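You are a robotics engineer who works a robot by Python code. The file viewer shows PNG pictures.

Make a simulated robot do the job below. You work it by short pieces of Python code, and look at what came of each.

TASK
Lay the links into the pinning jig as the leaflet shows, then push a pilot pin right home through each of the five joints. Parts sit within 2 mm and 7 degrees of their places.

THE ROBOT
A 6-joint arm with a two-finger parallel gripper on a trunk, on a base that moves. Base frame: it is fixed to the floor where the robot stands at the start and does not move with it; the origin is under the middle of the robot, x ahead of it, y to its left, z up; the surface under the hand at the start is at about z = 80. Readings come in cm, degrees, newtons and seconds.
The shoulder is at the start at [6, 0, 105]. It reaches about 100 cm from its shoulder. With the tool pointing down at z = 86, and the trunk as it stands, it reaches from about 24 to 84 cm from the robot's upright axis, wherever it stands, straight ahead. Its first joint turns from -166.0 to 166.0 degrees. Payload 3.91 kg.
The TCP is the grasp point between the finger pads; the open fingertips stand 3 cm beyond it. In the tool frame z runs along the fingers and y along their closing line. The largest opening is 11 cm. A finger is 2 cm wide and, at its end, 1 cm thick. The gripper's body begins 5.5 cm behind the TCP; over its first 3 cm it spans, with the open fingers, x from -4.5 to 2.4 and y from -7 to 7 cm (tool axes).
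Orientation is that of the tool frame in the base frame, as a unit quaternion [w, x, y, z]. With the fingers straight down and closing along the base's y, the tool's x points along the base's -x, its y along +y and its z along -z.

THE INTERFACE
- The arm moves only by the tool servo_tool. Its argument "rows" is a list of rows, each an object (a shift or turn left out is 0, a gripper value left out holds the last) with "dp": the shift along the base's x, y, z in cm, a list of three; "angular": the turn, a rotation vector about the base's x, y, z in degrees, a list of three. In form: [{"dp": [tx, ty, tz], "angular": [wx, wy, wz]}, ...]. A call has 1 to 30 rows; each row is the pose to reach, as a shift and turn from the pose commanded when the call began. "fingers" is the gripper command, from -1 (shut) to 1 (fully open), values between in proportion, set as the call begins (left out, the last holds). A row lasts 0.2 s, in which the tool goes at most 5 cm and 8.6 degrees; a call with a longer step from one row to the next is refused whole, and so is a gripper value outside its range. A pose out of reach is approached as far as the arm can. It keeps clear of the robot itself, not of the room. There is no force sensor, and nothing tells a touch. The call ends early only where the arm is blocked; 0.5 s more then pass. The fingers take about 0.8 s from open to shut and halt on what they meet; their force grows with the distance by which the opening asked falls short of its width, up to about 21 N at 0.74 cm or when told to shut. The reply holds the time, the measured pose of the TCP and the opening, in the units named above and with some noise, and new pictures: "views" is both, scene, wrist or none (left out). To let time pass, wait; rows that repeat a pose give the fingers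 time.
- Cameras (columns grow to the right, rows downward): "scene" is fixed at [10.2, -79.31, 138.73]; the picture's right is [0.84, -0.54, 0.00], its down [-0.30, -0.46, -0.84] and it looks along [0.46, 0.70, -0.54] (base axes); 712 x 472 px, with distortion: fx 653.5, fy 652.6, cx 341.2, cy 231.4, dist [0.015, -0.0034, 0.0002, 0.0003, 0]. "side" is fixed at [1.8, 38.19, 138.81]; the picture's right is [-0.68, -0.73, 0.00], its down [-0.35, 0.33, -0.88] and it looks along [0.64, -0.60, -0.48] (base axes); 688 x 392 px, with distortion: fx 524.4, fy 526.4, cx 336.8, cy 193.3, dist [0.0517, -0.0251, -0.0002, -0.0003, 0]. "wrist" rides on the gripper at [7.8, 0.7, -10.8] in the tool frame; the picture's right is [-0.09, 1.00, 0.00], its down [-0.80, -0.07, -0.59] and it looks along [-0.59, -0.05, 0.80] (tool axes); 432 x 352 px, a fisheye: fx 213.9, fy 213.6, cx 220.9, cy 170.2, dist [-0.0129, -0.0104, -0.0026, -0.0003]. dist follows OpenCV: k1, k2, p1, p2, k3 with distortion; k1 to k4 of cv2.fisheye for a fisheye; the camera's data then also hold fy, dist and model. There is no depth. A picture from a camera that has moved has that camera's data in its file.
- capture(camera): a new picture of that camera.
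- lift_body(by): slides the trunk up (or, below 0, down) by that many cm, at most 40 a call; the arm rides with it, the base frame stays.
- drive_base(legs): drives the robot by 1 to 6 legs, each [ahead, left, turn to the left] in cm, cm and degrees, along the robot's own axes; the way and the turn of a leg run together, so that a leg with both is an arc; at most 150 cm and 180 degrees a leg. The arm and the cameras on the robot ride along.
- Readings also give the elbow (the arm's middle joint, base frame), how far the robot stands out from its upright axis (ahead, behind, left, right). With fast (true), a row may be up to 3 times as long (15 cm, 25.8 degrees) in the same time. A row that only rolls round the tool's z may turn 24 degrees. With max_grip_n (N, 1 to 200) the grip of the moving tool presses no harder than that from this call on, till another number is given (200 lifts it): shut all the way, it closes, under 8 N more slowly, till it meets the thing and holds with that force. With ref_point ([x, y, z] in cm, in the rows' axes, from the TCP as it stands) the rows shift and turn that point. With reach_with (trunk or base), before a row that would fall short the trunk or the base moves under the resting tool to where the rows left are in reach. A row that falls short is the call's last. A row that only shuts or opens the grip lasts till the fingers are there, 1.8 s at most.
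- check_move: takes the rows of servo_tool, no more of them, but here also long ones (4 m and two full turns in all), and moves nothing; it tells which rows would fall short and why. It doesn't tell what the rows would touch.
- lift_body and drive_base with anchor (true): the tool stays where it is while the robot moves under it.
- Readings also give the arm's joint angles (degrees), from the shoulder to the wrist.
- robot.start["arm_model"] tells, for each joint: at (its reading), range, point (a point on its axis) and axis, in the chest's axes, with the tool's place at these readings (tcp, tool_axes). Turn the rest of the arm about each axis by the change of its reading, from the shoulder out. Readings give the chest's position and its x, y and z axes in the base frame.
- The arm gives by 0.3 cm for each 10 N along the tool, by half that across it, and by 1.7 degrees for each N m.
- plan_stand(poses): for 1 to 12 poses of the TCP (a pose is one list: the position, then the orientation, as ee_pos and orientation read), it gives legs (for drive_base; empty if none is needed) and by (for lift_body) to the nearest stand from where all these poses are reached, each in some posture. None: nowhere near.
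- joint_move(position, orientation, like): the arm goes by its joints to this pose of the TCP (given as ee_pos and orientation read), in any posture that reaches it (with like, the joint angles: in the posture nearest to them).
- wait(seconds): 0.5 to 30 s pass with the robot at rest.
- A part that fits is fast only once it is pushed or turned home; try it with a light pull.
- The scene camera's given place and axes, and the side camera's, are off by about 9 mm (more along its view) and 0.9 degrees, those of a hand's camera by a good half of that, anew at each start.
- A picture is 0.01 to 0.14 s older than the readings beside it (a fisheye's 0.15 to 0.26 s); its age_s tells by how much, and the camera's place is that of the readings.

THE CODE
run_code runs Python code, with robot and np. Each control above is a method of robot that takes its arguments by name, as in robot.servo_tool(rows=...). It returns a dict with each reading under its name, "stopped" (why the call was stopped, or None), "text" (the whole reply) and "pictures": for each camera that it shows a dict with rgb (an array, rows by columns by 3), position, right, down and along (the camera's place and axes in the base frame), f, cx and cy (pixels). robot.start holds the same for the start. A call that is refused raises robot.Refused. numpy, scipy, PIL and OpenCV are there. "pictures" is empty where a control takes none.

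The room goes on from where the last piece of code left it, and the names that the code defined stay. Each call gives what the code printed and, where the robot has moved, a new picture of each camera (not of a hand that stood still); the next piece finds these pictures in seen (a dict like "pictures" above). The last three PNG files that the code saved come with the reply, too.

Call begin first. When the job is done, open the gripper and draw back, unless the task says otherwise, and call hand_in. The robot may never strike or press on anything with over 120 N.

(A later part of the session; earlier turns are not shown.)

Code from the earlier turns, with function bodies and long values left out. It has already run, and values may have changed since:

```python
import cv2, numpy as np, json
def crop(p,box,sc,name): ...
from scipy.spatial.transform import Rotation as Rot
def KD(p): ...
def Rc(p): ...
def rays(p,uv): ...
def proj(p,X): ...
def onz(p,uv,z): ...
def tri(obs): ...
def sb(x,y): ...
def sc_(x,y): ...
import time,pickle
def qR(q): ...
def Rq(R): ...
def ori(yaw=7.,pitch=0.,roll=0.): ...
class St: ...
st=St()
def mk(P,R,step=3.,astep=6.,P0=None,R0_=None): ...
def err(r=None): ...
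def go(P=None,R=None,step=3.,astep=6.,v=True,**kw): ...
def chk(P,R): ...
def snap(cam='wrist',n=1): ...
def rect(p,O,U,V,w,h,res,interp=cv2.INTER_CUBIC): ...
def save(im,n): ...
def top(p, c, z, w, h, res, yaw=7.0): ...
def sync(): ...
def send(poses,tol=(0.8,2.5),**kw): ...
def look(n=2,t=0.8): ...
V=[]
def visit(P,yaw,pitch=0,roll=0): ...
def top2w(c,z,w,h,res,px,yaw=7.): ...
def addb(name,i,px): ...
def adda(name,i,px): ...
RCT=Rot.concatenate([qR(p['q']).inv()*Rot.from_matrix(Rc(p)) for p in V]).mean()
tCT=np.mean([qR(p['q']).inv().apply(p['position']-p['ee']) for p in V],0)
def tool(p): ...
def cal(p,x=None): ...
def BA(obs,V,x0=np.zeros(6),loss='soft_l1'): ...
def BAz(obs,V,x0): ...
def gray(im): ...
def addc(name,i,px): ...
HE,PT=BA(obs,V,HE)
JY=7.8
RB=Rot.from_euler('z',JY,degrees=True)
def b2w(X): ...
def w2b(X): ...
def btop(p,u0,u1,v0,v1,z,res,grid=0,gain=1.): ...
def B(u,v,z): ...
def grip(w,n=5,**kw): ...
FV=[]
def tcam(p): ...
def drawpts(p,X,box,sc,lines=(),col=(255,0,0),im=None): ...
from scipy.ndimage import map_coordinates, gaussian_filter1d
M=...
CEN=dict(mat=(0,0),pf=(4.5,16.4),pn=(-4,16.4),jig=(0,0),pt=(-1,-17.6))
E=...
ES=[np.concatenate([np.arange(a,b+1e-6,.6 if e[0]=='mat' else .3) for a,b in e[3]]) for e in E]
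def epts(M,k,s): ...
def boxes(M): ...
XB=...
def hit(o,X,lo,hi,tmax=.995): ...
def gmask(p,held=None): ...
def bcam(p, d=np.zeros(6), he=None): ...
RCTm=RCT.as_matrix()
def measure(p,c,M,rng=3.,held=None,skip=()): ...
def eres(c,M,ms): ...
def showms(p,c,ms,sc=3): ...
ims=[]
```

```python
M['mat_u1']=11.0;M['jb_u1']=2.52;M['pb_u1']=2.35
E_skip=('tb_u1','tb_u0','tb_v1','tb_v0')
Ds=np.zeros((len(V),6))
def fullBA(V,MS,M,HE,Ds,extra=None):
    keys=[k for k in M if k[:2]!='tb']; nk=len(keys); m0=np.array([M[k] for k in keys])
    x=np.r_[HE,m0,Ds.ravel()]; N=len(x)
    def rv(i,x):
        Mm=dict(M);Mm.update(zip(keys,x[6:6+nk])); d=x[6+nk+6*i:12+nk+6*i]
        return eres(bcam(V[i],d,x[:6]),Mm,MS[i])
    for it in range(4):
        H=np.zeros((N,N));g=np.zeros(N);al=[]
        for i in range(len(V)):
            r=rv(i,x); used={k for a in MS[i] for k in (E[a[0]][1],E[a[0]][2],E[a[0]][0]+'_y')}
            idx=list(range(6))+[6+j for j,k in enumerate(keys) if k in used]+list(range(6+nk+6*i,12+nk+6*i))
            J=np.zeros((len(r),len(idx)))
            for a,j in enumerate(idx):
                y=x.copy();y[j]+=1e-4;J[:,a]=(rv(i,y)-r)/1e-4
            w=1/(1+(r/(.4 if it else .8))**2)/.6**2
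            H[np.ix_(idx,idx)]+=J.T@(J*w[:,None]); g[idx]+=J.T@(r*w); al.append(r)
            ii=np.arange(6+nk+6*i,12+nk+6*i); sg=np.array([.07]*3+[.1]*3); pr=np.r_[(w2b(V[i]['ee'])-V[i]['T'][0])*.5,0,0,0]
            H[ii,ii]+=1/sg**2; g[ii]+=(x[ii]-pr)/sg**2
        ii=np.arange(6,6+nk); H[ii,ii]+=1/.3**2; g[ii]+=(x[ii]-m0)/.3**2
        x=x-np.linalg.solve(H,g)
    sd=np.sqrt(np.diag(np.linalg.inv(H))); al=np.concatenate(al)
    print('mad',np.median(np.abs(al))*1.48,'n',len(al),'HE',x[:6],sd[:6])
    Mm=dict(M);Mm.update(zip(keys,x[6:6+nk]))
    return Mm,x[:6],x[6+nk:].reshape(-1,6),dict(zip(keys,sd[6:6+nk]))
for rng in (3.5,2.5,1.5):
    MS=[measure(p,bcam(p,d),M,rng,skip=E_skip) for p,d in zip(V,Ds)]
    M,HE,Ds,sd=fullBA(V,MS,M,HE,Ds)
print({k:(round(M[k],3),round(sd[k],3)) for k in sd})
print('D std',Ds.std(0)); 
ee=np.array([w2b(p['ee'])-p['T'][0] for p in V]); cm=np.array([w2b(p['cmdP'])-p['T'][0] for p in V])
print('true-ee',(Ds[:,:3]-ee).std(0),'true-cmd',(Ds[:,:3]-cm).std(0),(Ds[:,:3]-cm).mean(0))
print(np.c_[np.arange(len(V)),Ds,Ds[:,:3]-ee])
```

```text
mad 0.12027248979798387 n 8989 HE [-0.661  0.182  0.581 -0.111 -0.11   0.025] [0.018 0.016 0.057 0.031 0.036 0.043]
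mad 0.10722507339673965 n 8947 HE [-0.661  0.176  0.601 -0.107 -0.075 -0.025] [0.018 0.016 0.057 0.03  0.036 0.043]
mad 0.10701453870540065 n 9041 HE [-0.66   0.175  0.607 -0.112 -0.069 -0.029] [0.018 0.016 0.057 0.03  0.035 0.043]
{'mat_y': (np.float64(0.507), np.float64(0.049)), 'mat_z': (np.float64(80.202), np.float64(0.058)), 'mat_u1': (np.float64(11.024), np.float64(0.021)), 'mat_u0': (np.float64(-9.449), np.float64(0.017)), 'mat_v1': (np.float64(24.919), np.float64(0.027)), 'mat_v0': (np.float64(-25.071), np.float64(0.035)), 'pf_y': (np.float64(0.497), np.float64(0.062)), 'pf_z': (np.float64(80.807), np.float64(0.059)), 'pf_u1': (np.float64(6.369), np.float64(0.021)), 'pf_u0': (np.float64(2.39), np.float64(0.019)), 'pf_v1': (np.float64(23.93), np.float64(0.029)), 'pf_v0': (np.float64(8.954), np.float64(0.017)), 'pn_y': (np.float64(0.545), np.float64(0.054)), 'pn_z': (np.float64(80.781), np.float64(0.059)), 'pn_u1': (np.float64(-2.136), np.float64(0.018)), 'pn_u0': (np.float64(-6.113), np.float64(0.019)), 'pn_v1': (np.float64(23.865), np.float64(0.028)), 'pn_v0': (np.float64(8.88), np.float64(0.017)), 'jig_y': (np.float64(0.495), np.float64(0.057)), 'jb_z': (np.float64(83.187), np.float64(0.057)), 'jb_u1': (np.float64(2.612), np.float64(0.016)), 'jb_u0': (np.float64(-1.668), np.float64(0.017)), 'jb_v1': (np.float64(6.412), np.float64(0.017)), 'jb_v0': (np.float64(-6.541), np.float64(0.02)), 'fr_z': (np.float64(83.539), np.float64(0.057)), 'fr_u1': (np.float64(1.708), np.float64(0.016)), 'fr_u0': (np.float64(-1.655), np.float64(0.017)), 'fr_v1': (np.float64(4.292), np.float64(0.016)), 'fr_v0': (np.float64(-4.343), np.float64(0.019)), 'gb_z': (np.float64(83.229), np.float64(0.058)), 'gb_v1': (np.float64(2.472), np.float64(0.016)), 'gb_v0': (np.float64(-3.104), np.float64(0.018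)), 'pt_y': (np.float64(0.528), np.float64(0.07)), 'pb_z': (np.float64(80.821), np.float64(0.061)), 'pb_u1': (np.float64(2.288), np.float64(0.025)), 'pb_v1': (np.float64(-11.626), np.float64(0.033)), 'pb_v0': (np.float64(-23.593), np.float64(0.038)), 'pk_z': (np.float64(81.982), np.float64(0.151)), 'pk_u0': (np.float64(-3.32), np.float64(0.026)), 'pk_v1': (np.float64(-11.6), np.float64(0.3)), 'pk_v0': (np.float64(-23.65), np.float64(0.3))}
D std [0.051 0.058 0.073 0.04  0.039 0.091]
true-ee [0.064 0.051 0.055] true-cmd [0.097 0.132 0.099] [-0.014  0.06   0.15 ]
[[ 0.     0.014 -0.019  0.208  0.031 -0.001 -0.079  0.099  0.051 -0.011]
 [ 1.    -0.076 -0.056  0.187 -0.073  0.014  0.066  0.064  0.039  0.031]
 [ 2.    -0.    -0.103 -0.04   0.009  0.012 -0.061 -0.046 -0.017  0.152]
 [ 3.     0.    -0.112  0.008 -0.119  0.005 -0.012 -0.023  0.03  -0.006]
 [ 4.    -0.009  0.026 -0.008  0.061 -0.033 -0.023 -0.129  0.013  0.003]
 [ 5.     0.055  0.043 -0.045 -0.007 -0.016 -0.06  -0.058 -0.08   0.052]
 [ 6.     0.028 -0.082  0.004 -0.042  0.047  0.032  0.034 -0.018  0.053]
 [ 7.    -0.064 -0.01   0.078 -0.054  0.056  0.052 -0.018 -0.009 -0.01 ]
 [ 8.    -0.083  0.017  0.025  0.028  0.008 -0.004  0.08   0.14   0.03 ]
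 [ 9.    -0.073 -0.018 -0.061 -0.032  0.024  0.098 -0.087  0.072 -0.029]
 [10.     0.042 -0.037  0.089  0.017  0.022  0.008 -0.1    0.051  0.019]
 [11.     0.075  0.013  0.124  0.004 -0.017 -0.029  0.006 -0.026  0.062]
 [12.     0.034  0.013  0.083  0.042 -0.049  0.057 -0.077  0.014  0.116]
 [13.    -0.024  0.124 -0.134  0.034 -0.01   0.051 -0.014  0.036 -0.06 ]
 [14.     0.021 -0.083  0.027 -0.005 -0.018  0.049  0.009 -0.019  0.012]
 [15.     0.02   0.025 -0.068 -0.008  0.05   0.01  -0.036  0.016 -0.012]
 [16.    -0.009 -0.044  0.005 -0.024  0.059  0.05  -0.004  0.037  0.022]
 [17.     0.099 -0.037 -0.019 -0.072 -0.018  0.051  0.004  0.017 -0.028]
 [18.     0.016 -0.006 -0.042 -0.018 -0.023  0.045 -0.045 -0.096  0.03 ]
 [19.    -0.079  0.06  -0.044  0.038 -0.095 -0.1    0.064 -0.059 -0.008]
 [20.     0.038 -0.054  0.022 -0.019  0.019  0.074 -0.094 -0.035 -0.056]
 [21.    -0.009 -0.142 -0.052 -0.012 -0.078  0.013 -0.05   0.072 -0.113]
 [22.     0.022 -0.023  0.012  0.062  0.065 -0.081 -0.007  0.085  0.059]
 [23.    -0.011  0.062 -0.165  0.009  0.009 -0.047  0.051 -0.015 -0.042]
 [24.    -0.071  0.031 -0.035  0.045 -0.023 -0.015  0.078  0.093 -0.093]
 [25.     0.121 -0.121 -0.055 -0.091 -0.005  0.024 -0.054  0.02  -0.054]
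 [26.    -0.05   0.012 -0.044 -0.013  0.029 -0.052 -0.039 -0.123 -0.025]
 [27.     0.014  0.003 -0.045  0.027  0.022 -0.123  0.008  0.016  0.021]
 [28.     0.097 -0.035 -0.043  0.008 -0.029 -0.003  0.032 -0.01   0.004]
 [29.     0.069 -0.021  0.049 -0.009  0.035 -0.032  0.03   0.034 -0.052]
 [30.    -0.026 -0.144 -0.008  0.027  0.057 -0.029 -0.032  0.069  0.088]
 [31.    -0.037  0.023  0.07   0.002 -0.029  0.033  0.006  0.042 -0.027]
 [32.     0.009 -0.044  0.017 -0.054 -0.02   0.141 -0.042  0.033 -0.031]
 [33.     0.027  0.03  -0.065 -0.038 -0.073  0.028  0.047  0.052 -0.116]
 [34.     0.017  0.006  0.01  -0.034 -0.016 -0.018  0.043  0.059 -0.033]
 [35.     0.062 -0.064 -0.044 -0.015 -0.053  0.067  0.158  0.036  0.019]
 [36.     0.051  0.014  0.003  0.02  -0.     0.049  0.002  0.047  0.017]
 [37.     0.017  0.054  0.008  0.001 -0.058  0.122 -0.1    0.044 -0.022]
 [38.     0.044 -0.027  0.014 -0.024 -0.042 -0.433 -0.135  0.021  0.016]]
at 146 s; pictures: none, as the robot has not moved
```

```python
mid={e[1]:b2w(epts(M,k,np.array([CEN[e[0]][1 if e[1][-2]=='u' else 0]],float))[0]) for k,e in enumerate(E)}
Dw=[RB.apply(d.reshape(2,3)) for d in Ds]
JO=b2w([(M['fr_u1']+M['fr_u0'])/2,(M['fr_v1']+M['fr_v0'])/2,0]); JY=JY+0.5; RB=Rot.from_euler('z',JY,degrees=True)
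for k,X in mid.items(): M[k]=w2b(X)[0 if k[-2]=='u' else 1]
for k in CEN: M[k+'_y']-=.5
Ds=np.array([RB.inv().apply(d).ravel() for d in Dw])
for p in V+FV: p.pop('T',None)
MS=[measure(p,bcam(p,d),M,1.5,skip=E_skip) for p,d in zip(V,Ds)]
M,HE,Ds,sd=fullBA(V,MS,M,HE,Ds)
print(JO,{k:round(float(M[k]),3) for k in sd})
VC=[bcam(p,d) for p,d in zip(V,Ds)]
def loc(p,held=None,skip=(),v=False):
    c=bcam(p); pr=np.r_[(w2b(p['ee'])-p['T'][0])*.5,0,0,0]; d=pr.copy(); sg=np.array([.07]*3+[.08]*3)
    for rng in (3,1.5):
        ms=measure(p,bcam(p,d),M,rng,held,skip=E_skip+tuple(skip))
        for it in range(4):
            r=eres(bcam(p,d),M,ms); J=np.stack([(eres(bcam(p,d+np.eye(6)[j]*1e-4),M,ms)-r)/1e-4 for j in range(6)],1)
            w=1/(1+(r/(.3 if it or rng<2 else .8))**2)/.4**2
            H=J.T@(J*w[:,None])+np.diag(1/sg**2); d=d-np.linalg.solve(H,J.T@(r*w)+(d-pr)/sg**2)
    c=bcam(p,d); c['ms']=ms; c['mad']=np.median(np.abs(r))*1.48; c['sd']=np.sqrt(np.diag(np.linalg.inv(H))); c['d']=d
    if v: print('loc',c['tP'],'mad %.2f'%c['mad'],'n',len(r),'sd',c['sd'][:3],'d',d)
    return c
def grid_(im,u0,u1,v0,v1,res,grid):
    for u in np.arange(np.ceil(u0/grid),u1/grid)*grid:
        y=int((u1-u)/res); cv2.putText(im,'%g'%round(u,2),(2,y+4),0,.4,(255,0,0),1)
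        for v in np.arange(np.ceil(v0/grid),v1/grid)*grid:
            x=int((v1-v)/res); im[max(y-1,0):y+1,max(x-1,0):x+1]=(255,0,0)
    for v in np.arange(np.ceil(v0/grid),v1/grid)*grid:
        x=int((v1-v)/res); cv2.putText(im,'%g'%round(v,2),(x-8,12),0,.4,(255,0,0),1)
    return im
def bt(c,u0,u1,v0,v1,z,res,grid=0,gain=1.):
    im=rect(c,[u1,v1,z],[0,-1,0],[-1,0,0],v1-v0,u1-u0,res); im=np.clip(im*gain,0,255).astype(np.uint8)
    return grid_(im,u0,u1,v0,v1,res,grid) if grid else im
def fuse(cs,u0,u1,v0,v1,z,res,grid=0,sharp=1.5):
    acc=0;ws=0
    for c in cs:
        im=bt(c,u0,u1,v0,v1,z,res).astype(np.float32); q=dict(c); q['rgb']=(1-gmask(c))*255
        w=bt(q,u0,u1,v0,v1,z,res)/255.; w=w*(15/np.linalg.norm(c['position']-[(u0+u1)/2,(v0+v1)/2,z]))**4
        acc=acc+im*w[...,None];ws=ws+w[...,None]
    im=(acc/(ws+1e-6)).astype(np.float32); im=im+sharp*(im-cv2.GaussianBlur(im,(0,0),.08/res)); im=np.clip(im,0,255).astype(np.uint8)
    return grid_(im,u0,u1,v0,v1,res,grid) if grid else im
jv=[VC[i] for i in (3,4,5,6,16,17,18,19,21,22,28,32,33,34,35)]
save(np.vstack([fuse(jv,-2.6,2.2,-4.8,4.8,z,.007,.5) for z in (83.25,83.5)]),'a.png')
```

```text
mad 0.10686688270486026 n 9068 HE [-0.661  0.175  0.609 -0.111 -0.067 -0.03 ] [0.018 0.016 0.057 0.03  0.035 0.043]
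[ 54.659 -24.983   0.   ] {'mat_y': 0.009, 'mat_z': 80.2, 'mat_u1': 10.998, 'mat_u0': -9.474, 'mat_v1': 24.945, 'mat_v0': -25.045, 'pf_y': -0.004, 'pf_z': 80.806, 'pf_u1': 6.486, 'pf_u0': 2.507, 'pf_v1': 23.914, 'pf_v0': 8.94, 'pn_y': 0.046, 'pn_z': 80.779, 'pn_u1': -2.019, 'pn_u0': -5.997, 'pn_v1': 23.924, 'pn_v0': 8.939, 'jig_y': -0.002, 'jb_z': 83.186, 'jb_u1': 2.585, 'jb_u0': -1.695, 'jb_v1': 6.437, 'jb_v0': -6.515, 'fr_z': 83.538, 'fr_u1': 1.682, 'fr_u0': -1.681, 'fr_v1': 4.318, 'fr_v0': -4.318, 'gb_z': 83.231, 'gb_v1': 2.497, 'gb_v0': -3.078, 'pt_y': 0.031, 'pb_z': 80.818, 'pb_u1': 2.109, 'pb_v1': -11.591, 'pb_v0': -23.558, 'pk_z': 81.976, 'pk_u0': -3.499, 'pk_v1': -11.565, 'pk_v0': -23.615}
at 146 s; pictures: a.png
```

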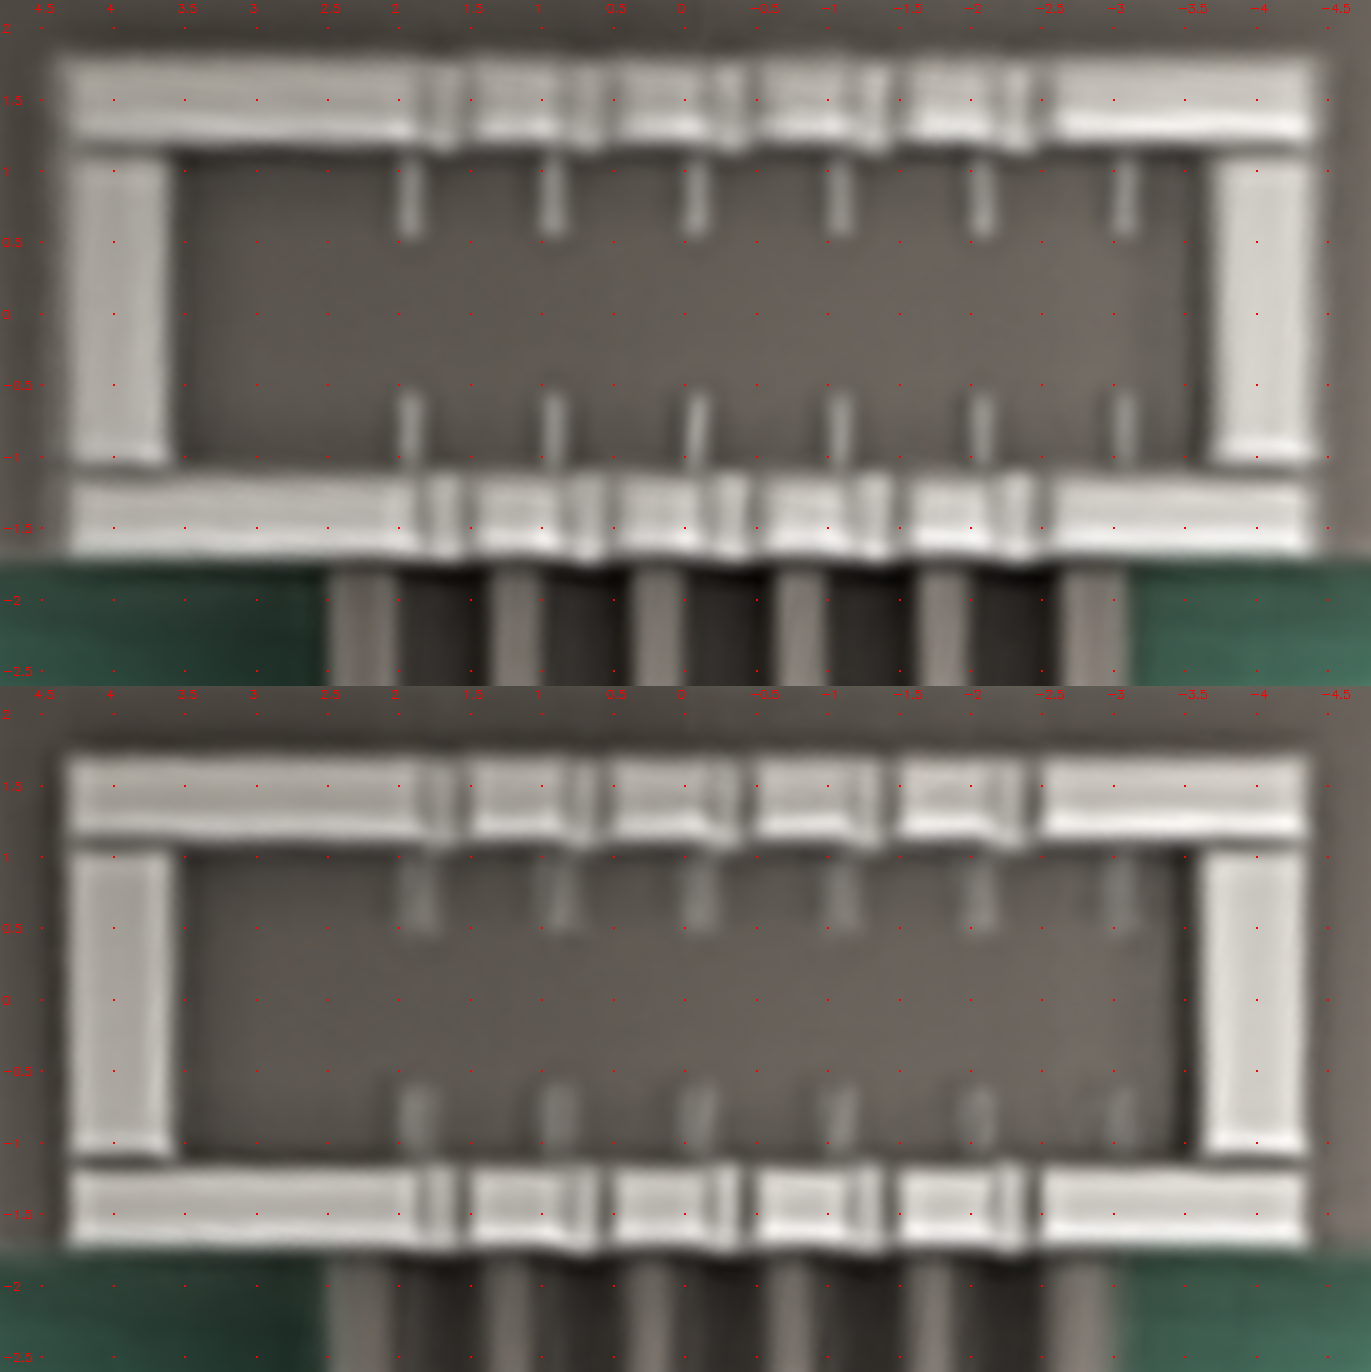

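```python
def campose(cb,R):
    return b2w(cb)-R.apply(tCT+HE[:3])
grip(6)
go(B(0,0,95),ori(JY))
R=ori(JY,48); P=campose([-9.5,-.3,90],R); print(w2b(P),w2b(P+R.apply([1,0,3]))); chk(P+[0,0,5],R)
go(P+[0,0,5],R); go(P,R); print(st.r['joint angles']); O1=loc(look(3),v=True)
P=campose([-12,13,88.5],R); chk(P+[0,0,3],R)
go(st.P+[0,0,3]); go(P+[0,0,3]); go(P); print(st.r['joint angles']); O2=loc(look(3),v=True)
def view(c,ctr,w,h,res,up=(0,0,1)):
    a=np.array(ctr)-c['position'];a/=np.linalg.norm(a); r=np.cross(a,up);r/=np.linalg.norm(r); d=np.cross(a,r)
    return rect(c,np.array(ctr)-r*w/2-d*h/2,r,d,w,h,res)
save(view(O1,[-1.5,0,83.3],11,7,.008),'a.png'); save(view(O2,[-4,13.3,82],8,5,.006),'b.png')
```

```text
at [54.67, -25.04, 95.32] err [ 0.011 -0.057  0.32 ] [-0.017  0.229  0.19 ] w 5.94 t 148.8
[ 2.922 -1.201 88.398] [ 4.482 -1.201 85.647]
every row is in reach
at [57.56, -25.77, 93.57] err [-0.164 -0.021  0.172] [-0.033  0.061  0.227] w 5.94 t 151.4
at [57.8, -25.66, 88.62] err [0.076 0.089 0.222] [0.013 0.064 0.123] w 5.94 t 152.3
[36.1, 49.9, 0.0, 86.9, 82.3, 31.7, -114.4]
loc [ 3.018 -1.137 88.565] mad 0.12 n 223 sd [0.014 0.006 0.007] d [ 0.079 -0.03  -0.088 -0.038  0.02  -0.053]
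every row is in reach
at [57.77, -25.53, 91.52] err [0.046 0.219 0.122] [0.013 0.064 0.123] w 5.94 t 153.7
at [53.51, -13.03, 90.1] err [ 0.18  -0.08   0.202] [-0.257  0.091 -0.129] w 5.94 t 155.2
at [53.43, -12.94, 87.23] err [0.1   0.01  0.332] [-0.16   0.203 -0.079] w 5.94 t 155.8
[29.4, 47.2, 0.0, 104.7, 114.2, 29.8, -144.8]
loc [ 0.515 12.064 87.148] mad 0.30 n 147 sd [0.033 0.009 0.008] d [ 0.087  0.036 -0.078  0.056  0.137  0.006]
at 157 s; pictures: scene, wrist, side, a.png, b.png
```

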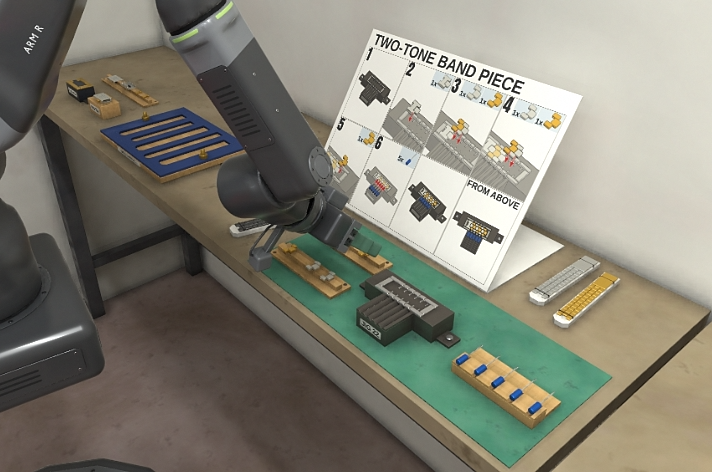

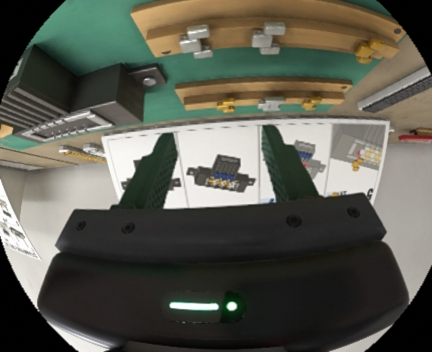

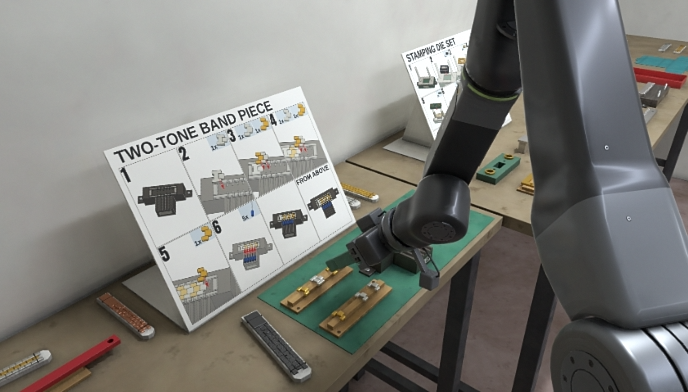

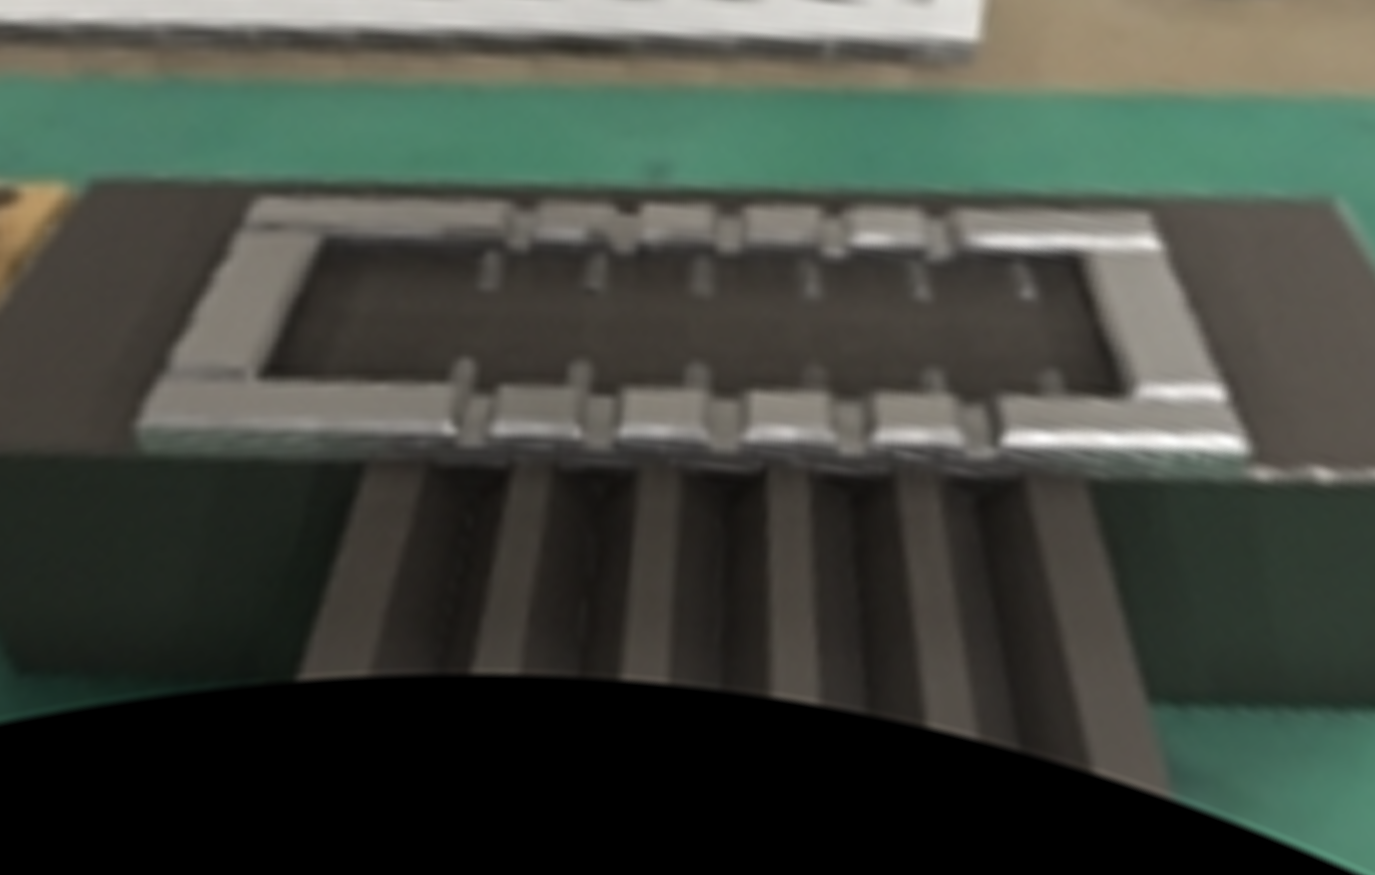

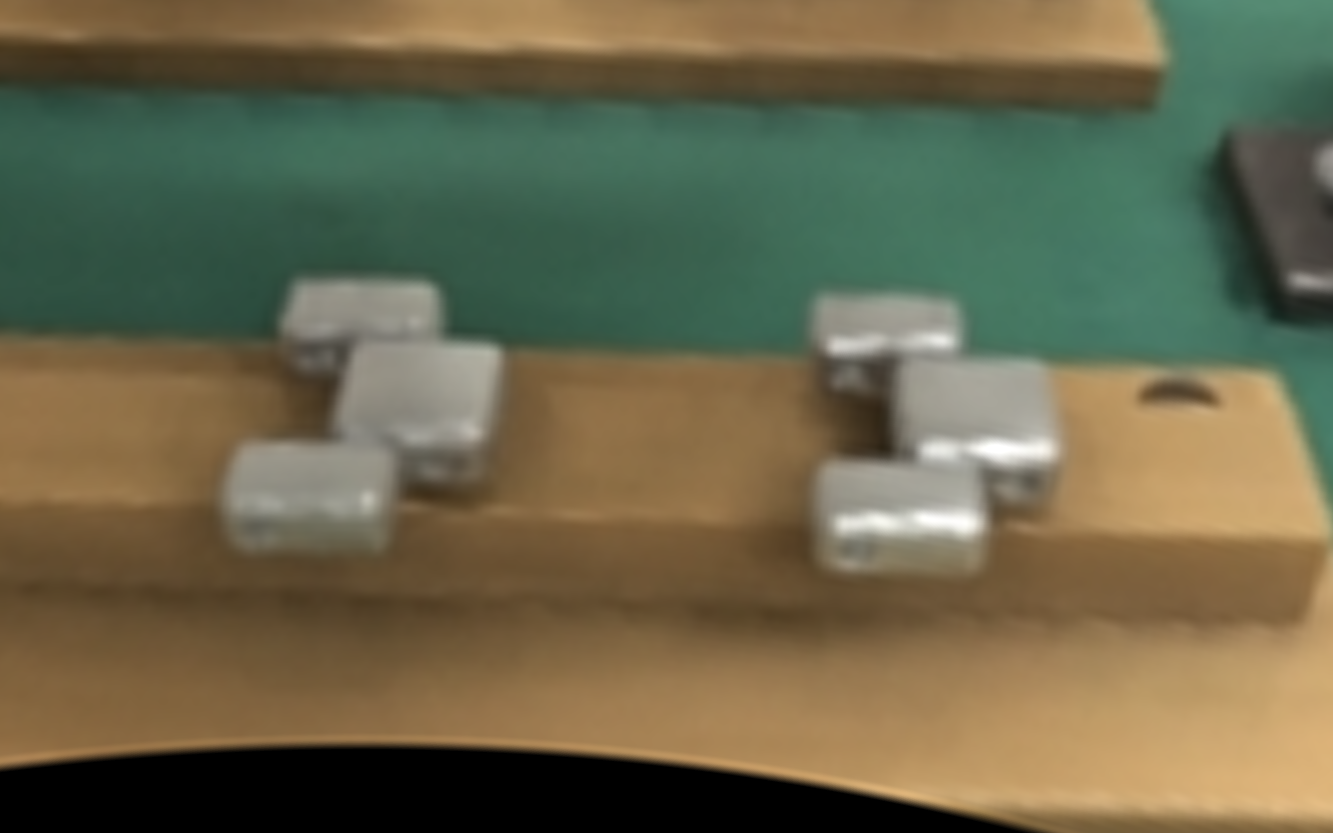

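```python
def front(c,u,v0,v1,z0,z1,res,grid=.2,gain=1.):
    im=rect(c,[u,v1,z1],[0,-1,0],[0,0,-1],v1-v0,z1-z0,res); im=np.clip(im*gain,0,255).astype(np.uint8)
    return grid_(im,z0,z1,v0,v1,res,grid) if grid else im
save(np.vstack([front(O2,-5.11,10.5,16.5,81,82.8,.004),front(O1,-1.69,-3,3,82.4,84,.004,gain=1.5)]),'a.png')
nv=[VC[i] for i in (0,1,7,9,10,11,12,14,15,23,24,26,27)]; fv=[VC[i] for i in (0,2,3,7,8,10,11,12,13,15,23,24,25,27)]
save(np.vstack([fuse(nv,-5.6,-2.4,10.5,22.5,z,.008,.5,1) for z in (81.6,82.05)]+[fuse(fv,2.9,6.1,10.5,22.5,82.05,.008,.5,1)]),'b.png')
go(st.P+[0,0,5]); go(campose([-9.5,-.3,95],R)); go(B(0,0,95),ori(JY)); print(st.r['joint angles'])
```

```text
at [53.41, -12.96, 92.25] err [ 0.08  -0.01   0.352] [-0.16   0.203 -0.079] w 5.94 t 157.4
at [57.65, -26.01, 93.45] err [-0.074 -0.261  0.052] [0.002 0.215 0.118] w 5.94 t 158.7
at [54.73, -24.76, 95.22] err [0.071 0.223 0.22 ] [-0.27   0.555  0.075] w 5.94 t 160.8
[20.0, 44.2, 0.0, 78.2, -0.5, 57.8, -28.1]
at 161 s; pictures: scene, wrist, side, a.png, b.png
```

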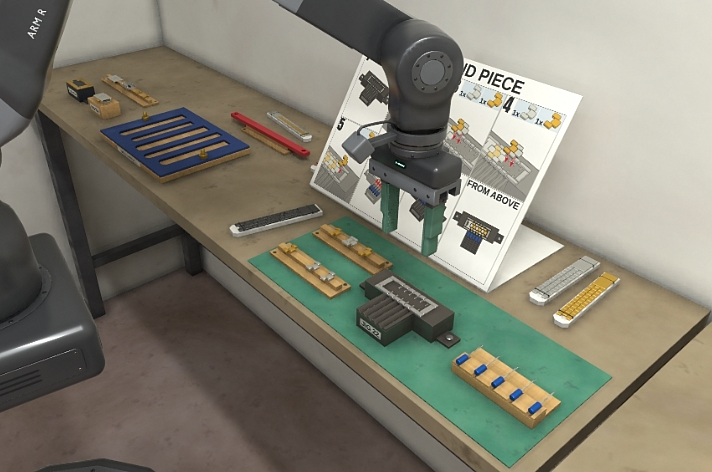

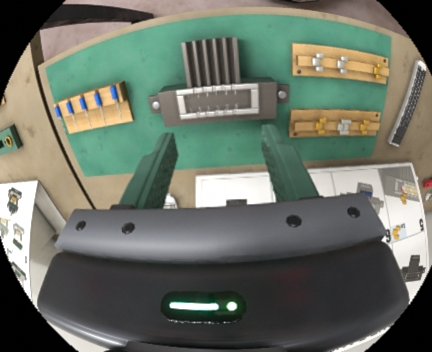

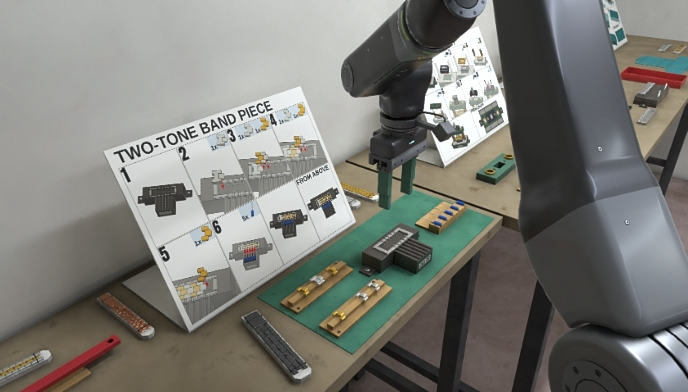

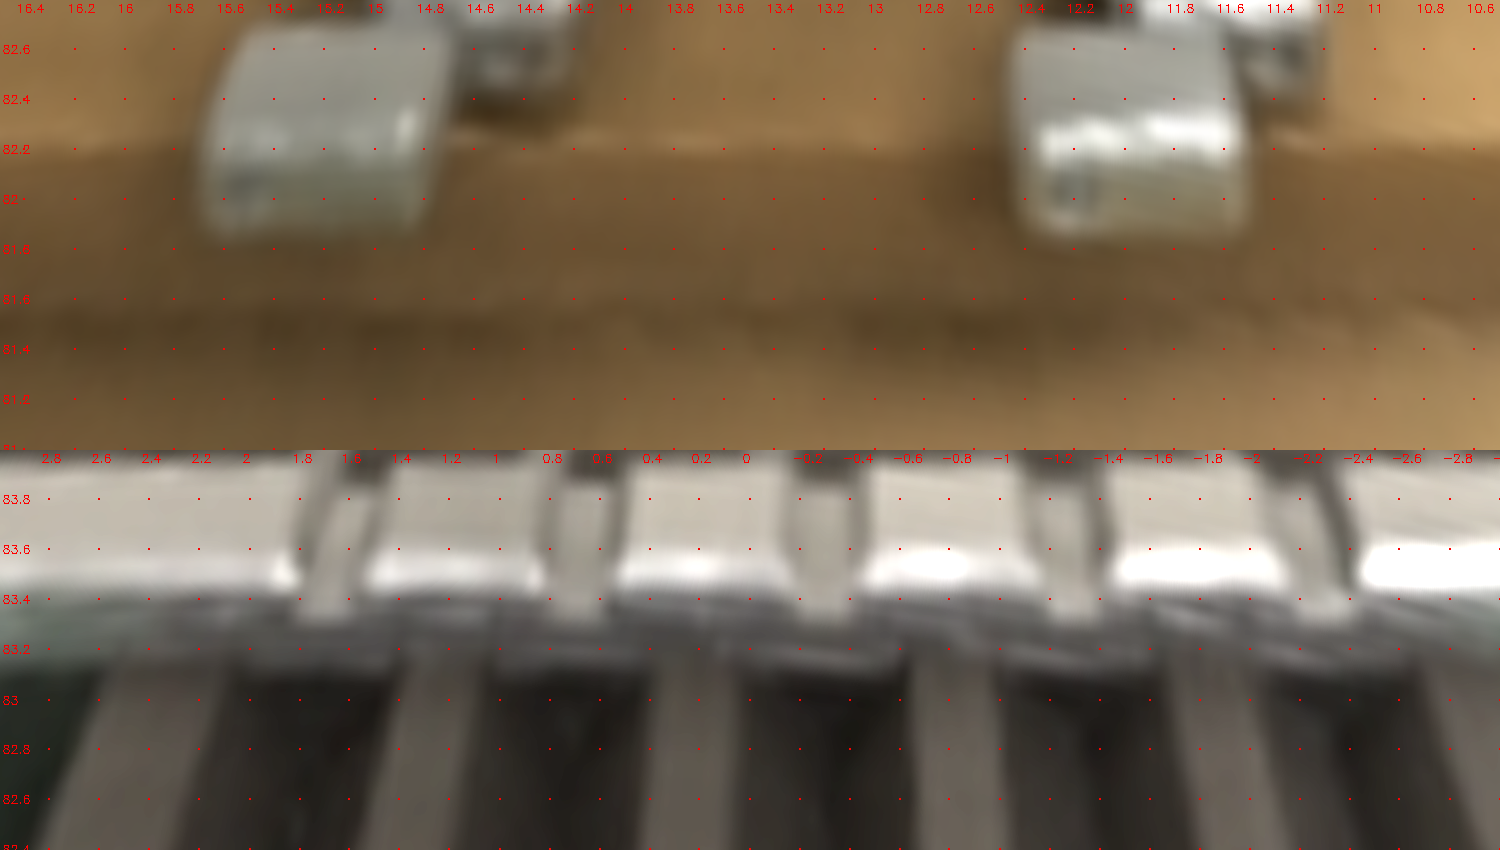

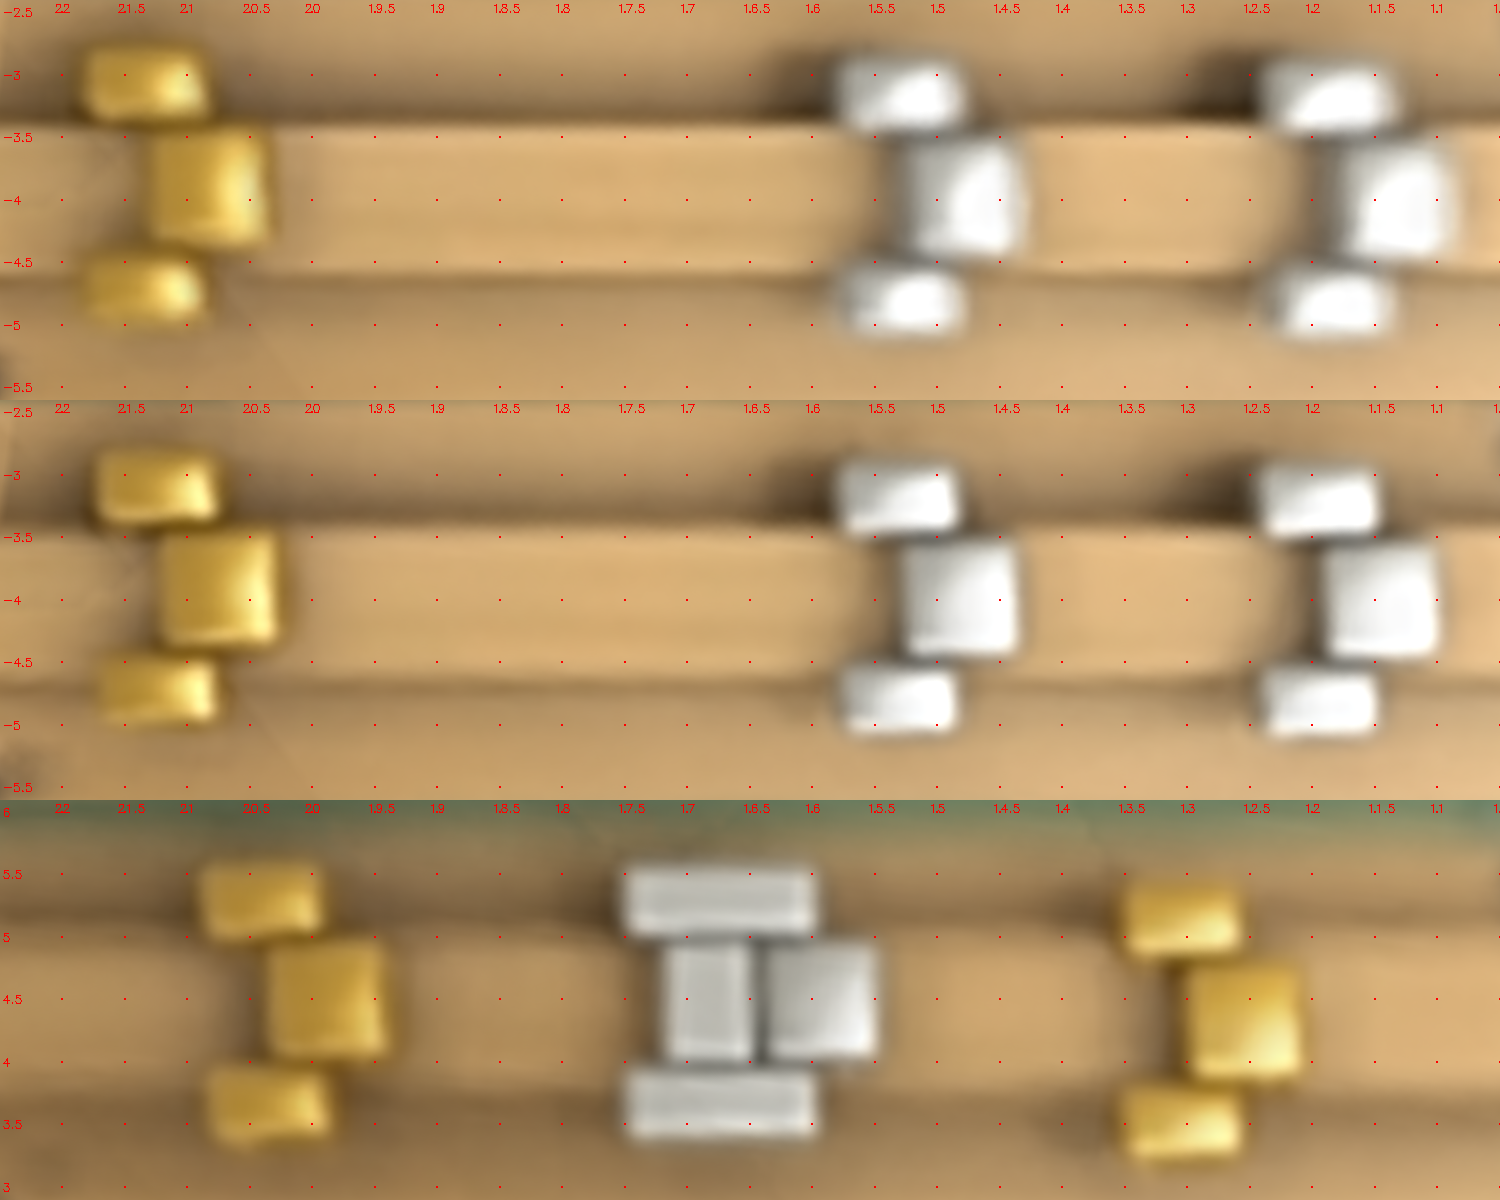

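```python
def bR(yaw,pitch=0,roll=0): return ori(yaw,pitch,roll)   # orientation in the bench frame
def perr(c,Pb,Rb):
    return np.array(Pb)-c['tP'], np.degrees((Rb*Rot.from_matrix(c['tR']).inv()).as_rotvec())
def see(held=None,n=2,t=.6,v=False):
    st.c=loc(look(n,t),held,v=v); return st.c
def nudge(dp=(0,0,0),dr=(0,0,0),step=1.,**kw):
    return go(st.P+RB.apply(dp),Rot.from_rotvec(np.radians(RB.apply(dr)))*st.R,step=step,v=False,**kw)
def bgo(Pb,Rb,**kw): return go(b2w(Pb),RB*Rb,v=False,**kw)
RL=bR(-90)
grip(2.5); bgo([0,0,90],RL); bgo([0,0,87.5],RL)
c=see(v=True); print(perr(c,[0,0,87.5],RL))
for d in [(.05,0,0)]*4+[(-.05,0,0)]*4+[(0,.05,0)]*4+[(0,-.05,0)]*4+[(0,0,-.05)]*4+[(0,0,.05)]*4:
    nudge(d); c=see(); e=perr(c,[0,0,87.5],RL); print(d,'cmd',w2b(st.P),'vis',c['tP'],'rot',e[1],'ee',w2b(st.r['ee_pos']))
ims=[]
for p in (FV[3],FV[4]):
    w=p['w']/2
    X=[[x,s*(w+t),z] for s in(-1,1) for t in (0,1) for x in(-1,1) for z in (3,0)]
    ims.append(drawpts(tcam(p),X,(180,115,260,175),9))
save(np.hstack(ims),'a.png')
```

```text
loc [-0.092  0.068 87.62 ] mad 0.11 n 134 sd [0.008 0.019 0.01 ] d [-0.026  0.012  0.088  0.008 -0.127  0.038]
(array([ 0.092, -0.068, -0.12 ]), array([-0.296, -0.109, -0.057]))
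(0.05, 0, 0) cmd [ 0.05 -0.   87.5 ] vis [-0.03  -0.01  87.539] rot [-0.266 -0.045 -0.06 ] ee [ 0.027  0.04  87.59 ]
(0.05, 0, 0) cmd [ 0.1 -0.  87.5] vis [ 0.051  0.044 87.609] rot [-0.346 -0.012 -0.044] ee [ 0.109  0.119 87.7  ]
(0.05, 0, 0) cmd [ 0.15 -0.   87.5 ] vis [ 0.151  0.147 87.635] rot [-0.326 -0.019 -0.048] ee [ 0.265  0.147 87.67 ]
(0.05, 0, 0) cmd [ 0.2 -0.  87.5] vis [ 0.288  0.133 87.646] rot [-0.339 -0.022 -0.003] ee [ 0.515  0.201 87.67 ]
(-0.05, 0, 0) cmd [ 0.15 -0.   87.5 ] vis [ 0.154  0.116 87.666] rot [-0.256 -0.063 -0.027] ee [ 0.291  0.122 87.67 ]
(-0.05, 0, 0) cmd [ 0.1 -0.  87.5] vis [ 0.077  0.179 87.677] rot [-0.243 -0.038 -0.068] ee [ 0.186  0.229 87.68 ]
(-0.05, 0, 0) cmd [ 0.05 -0.   87.5 ] vis [-0.002  0.065 87.585] rot [-0.291  0.009 -0.06 ] ee [ 0.154  0.011 87.57 ]
(-0.05, 0, 0) cmd [ 0.   0.  87.5] vis [ 0.     0.066 87.586] rot [-0.282  0.008 -0.066] ee [ 0.154  0.011 87.57 ]
(0, 0.05, 0) cmd [-0.    0.05 87.5 ] vis [-0.05   0.132 87.607] rot [-0.334 -0.1   -0.046] ee [ 0.065  0.166 87.66 ]
(0, 0.05, 0) cmd [-0.   0.1 87.5] vis [-0.202  0.247 87.623] rot [-0.242 -0.094 -0.05 ] ee [-0.025  0.098 87.73 ]
(0, 0.05, 0) cmd [-0.    0.15 87.5 ] vis [-0.133  0.31  87.634] rot [-0.297 -0.106 -0.038] ee [-0.108  0.292 87.52 ]
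(0, 0.05, 0) cmd [-0.   0.2 87.5] vis [-0.134  0.306 87.634] rot [-0.299 -0.101 -0.035] ee [-0.108  0.292 87.52 ]
(0, -0.05, 0) cmd [-0.    0.15 87.5 ] vis [-0.136  0.305 87.634] rot [-0.296 -0.097 -0.04 ] ee [-0.108  0.292 87.52 ]
(0, -0.05, 0) cmd [-0.   0.1 87.5] vis [-0.061  0.211 87.644] rot [-0.36  -0.102 -0.08 ] ee [-0.024  0.179 87.65 ]
(0, -0.05, 0) cmd [-0.    0.05 87.5 ] vis [-0.061  0.221 87.646] rot [-0.356 -0.102 -0.079] ee [-0.024  0.179 87.65 ]
(0, -0.05, 0) cmd [ 0.   0.  87.5] vis [-0.061  0.214 87.644] rot [-0.36  -0.098 -0.077] ee [-0.024  0.179 87.65 ]
(0, 0, -0.05) cmd [ 0.    0.   87.45] vis [-0.061  0.217 87.647] rot [-0.359 -0.101 -0.074] ee [-0.024  0.179 87.65 ]
(0, 0, -0.05) cmd [ 0.   0.  87.4] vis [-0.006  0.13  87.561] rot [-0.335 -0.013 -0.039] ee [-0.011  0.055 87.6  ]
(0, 0, -0.05) cmd [ 0.    0.   87.35] vis [-0.008  0.138 87.561] rot [-0.329 -0.014 -0.044] ee [-0.021  0.057 87.6  ]
(0, 0, -0.05) cmd [ 0.   0.  87.3] vis [ 0.007  0.124 87.479] rot [-0.32  -0.074 -0.04 ] ee [ 0.137  0.175 87.59 ]
(0, 0, 0.05) cmd [ 0.    0.   87.35] vis [-0.004  0.104 87.591] rot [-0.347 -0.029 -0.042] ee [ 0.044  0.159 87.68 ]
(0, 0, 0.05) cmd [ 0.   0.  87.4] vis [-0.004  0.102 87.589] rot [-0.356 -0.03  -0.039] ee [ 0.044  0.159 87.68 ]
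(0, 0, 0.05) cmd [ 0.    0.   87.45] vis [-0.011  0.068 87.651] rot [-0.342 -0.038 -0.037] ee [ 0.065  0.024 87.74 ]
(0, 0, 0.05) cmd [ 0.   0.  87.5] vis [-0.062  0.086 87.662] rot [-0.337 -0.003 -0.03 ] ee [ 0.017  0.041 87.76 ]
at 192 s; pictures: scene, wrist, side, a.png
```

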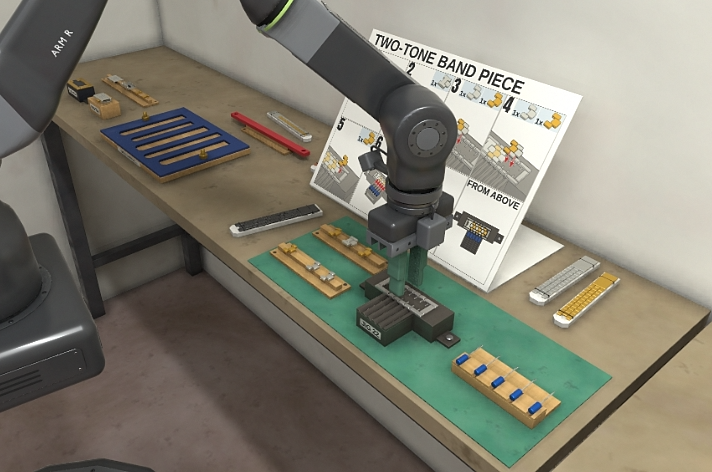

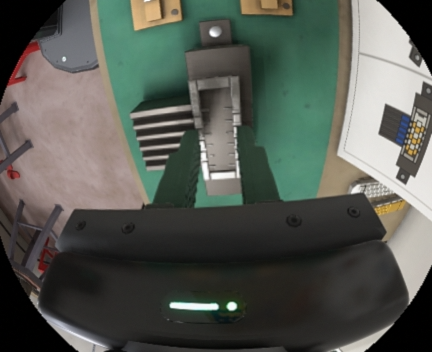

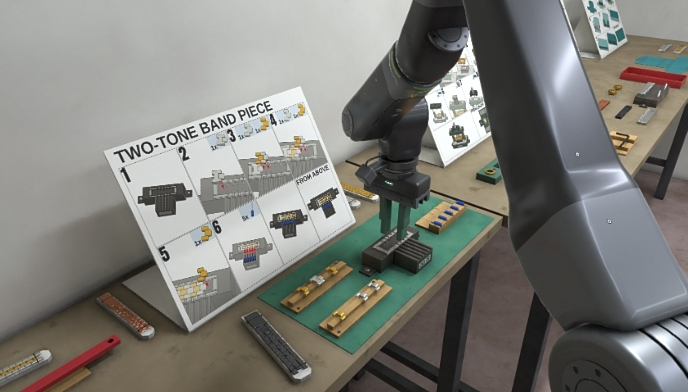

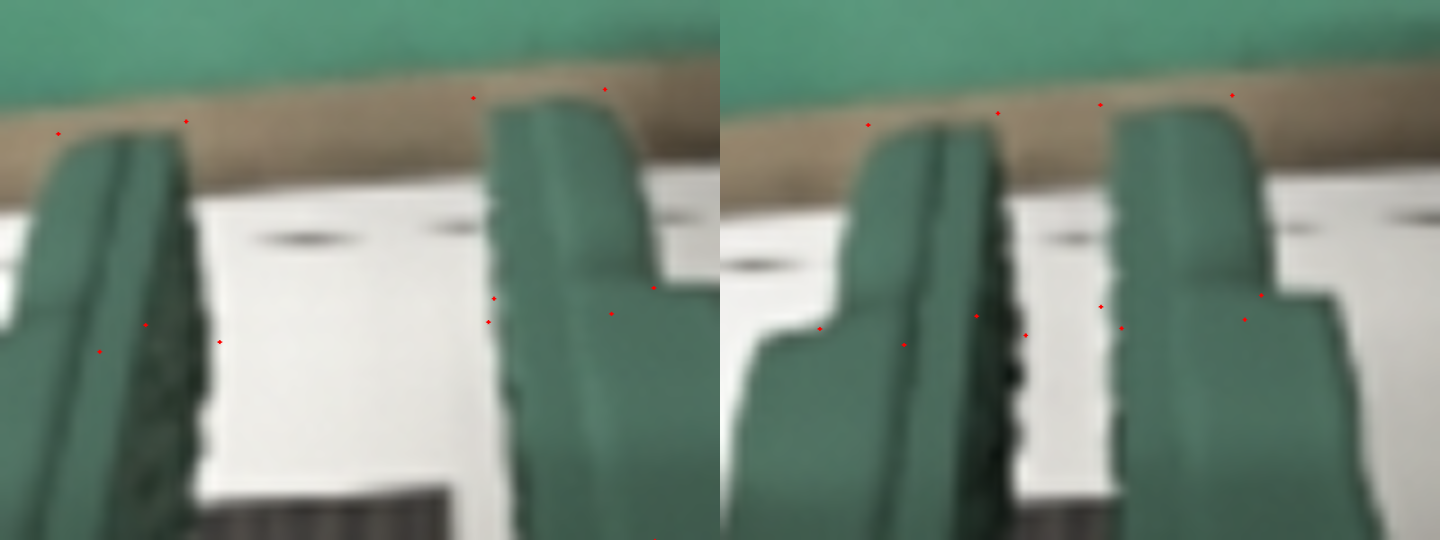

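```python
def tip(c,pt=(0,0,3)): return c['tP']+c['tR']@np.array(pt,float)
def wnudge(du,dv,dyaw=0):
    # shift the tips by tilting about the wrist centre (20.5 cm behind the TCP)
    L=23.5; w=RB.apply([dv/L,-du/L,np.radians(dyaw)]); Wc=st.P+st.R.apply([0,0,-20.5]); Rn=Rot.from_rotvec(w)*st.R
    return go(Wc+Rn.apply([0,0,20.5]),Rn,v=False)
t0=time.time()
for d in [(.025,0)]*6+[(-.025,0)]*6+[(0,.025)]*6+[(0,-.025)]*6:
    wnudge(*d); c=see(n=1,t=.5); print(d,'tip',tip(c),'wrist',tip(c,(0,0,-20.5)),st.r['joint angles'])
print(time.time()-t0)
```

```text
(0.025, 0) tip [-0.059  0.09  84.678] wrist [ -0.062  -0.047 108.177] [20.3, 51.3, 0.0, 79.8, 0.2, 49.1, 61.3]
(0.025, 0) tip [-0.059  0.093 84.676] wrist [ -0.053  -0.048 108.176] [20.3, 51.3, 0.0, 79.8, 0.2, 49.1, 61.3]
(0.025, 0) tip [-0.059  0.087 84.677] wrist [ -0.056  -0.054 108.176] [20.3, 51.3, 0.0, 79.8, 0.2, 49.1, 61.3]
(0.025, 0) tip [ 0.088  0.112 84.595] wrist [  0.113   0.016 108.095] [20.2, 51.5, 0.0, 79.6, 0.2, 49.2, 61.3]
(0.025, 0) tip [ 0.088  0.102 84.599] wrist [  0.111   0.003 108.099] [20.2, 51.5, 0.0, 79.6, 0.2, 49.2, 61.3]
(0.025, 0) tip [ 0.07   0.112 84.592] wrist [ -0.192  -0.09  108.09 ] [20.4, 51.3, 0.0, 80.0, 0.7, 48.5, 60.8]
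(-0.025, 0) tip [ 0.07   0.114 84.594] wrist [ -0.185  -0.088 108.091] [20.4, 51.3, 0.0, 80.0, 0.7, 48.5, 60.8]
(-0.025, 0) tip [ 0.002  0.17  84.611] wrist [ -0.233   0.002 108.109] [20.4, 51.2, 0.0, 80.2, 0.7, 48.4, 60.8]
(-0.025, 0) tip [-0.013  0.108 84.653] wrist [ -0.097   0.081 108.153] [20.2, 51.2, 0.0, 80.1, 0.1, 48.6, 61.4]
(-0.025, 0) tip [-0.013  0.131 84.651] wrist [ -0.095   0.104 108.151] [20.2, 51.2, 0.0, 80.1, 0.1, 48.6, 61.4]
(-0.025, 0) tip [-0.093  0.163 84.67 ] wrist [ -0.184   0.125 108.17 ] [20.2, 51.1, 0.0, 80.3, 0.1, 48.5, 61.4]
(-0.025, 0) tip [-0.093  0.163 84.669] wrist [ -0.182   0.123 108.169] [20.2, 51.1, 0.0, 80.3, 0.1, 48.5, 61.4]
(0, 0.025) tip [-0.093  0.156 84.669] wrist [ -0.18    0.118 108.169] [20.2, 51.1, 0.0, 80.3, 0.1, 48.5, 61.4]
(0, 0.025) tip [-0.096  0.145 84.681] wrist [ -0.028  -0.051 108.18 ] [20.3, 51.3, 0.0, 79.8, 0.3, 49.4, 61.2]
(0, 0.025) tip [-0.034  0.208 84.592] wrist [  0.038   0.015 108.091] [20.2, 51.4, 0.0, 79.8, 0.3, 49.3, 61.3]
(0, 0.025) tip [ 0.042  0.283 84.616] wrist [  0.137   0.095 108.115] [20.1, 51.4, 0.0, 79.7, 0.3, 49.4, 61.4]
(0, 0.025) tip [-0.039  0.333 84.631] wrist [  0.041   0.154 108.13 ] [20.1, 51.3, 0.0, 79.9, 0.3, 49.3, 61.4]
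(0, 0.025) tip [-0.038  0.332 84.631] wrist [  0.042   0.157 108.13 ] [20.1, 51.3, 0.0, 79.9, 0.3, 49.3, 61.4]
(0, -0.025) tip [-0.061  0.287 84.652] wrist [  0.026   0.111 108.151] [20.2, 51.3, 0.0, 79.9, 0.3, 49.3, 61.3]
(0, -0.025) tip [-0.049  0.184 84.624] wrist [  0.052  -0.009 108.123] [20.2, 51.4, 0.0, 79.8, 0.3, 49.3, 61.2]
(0, -0.025) tip [-0.048  0.164 84.642] wrist [  0.051  -0.029 108.141] [20.3, 51.4, 0.0, 79.7, 0.3, 49.4, 61.2]
(0, -0.025) tip [-0.046  0.142 84.659] wrist [  0.053  -0.051 108.158] [20.3, 51.4, 0.0, 79.7, 0.3, 49.4, 61.2]
(0, -0.025) tip [-0.046  0.144 84.657] wrist [  0.056  -0.049 108.156] [20.3, 51.4, 0.0, 79.7, 0.3, 49.4, 61.2]
(0, -0.025) tip [-0.12   0.055 84.667] wrist [ -0.181  -0.033 108.167] [20.4, 51.2, 0.0, 80.1, 0.1, 48.8, 61.2]
38.43005299568176
at 214 s; pictures: scene, wrist, side
```

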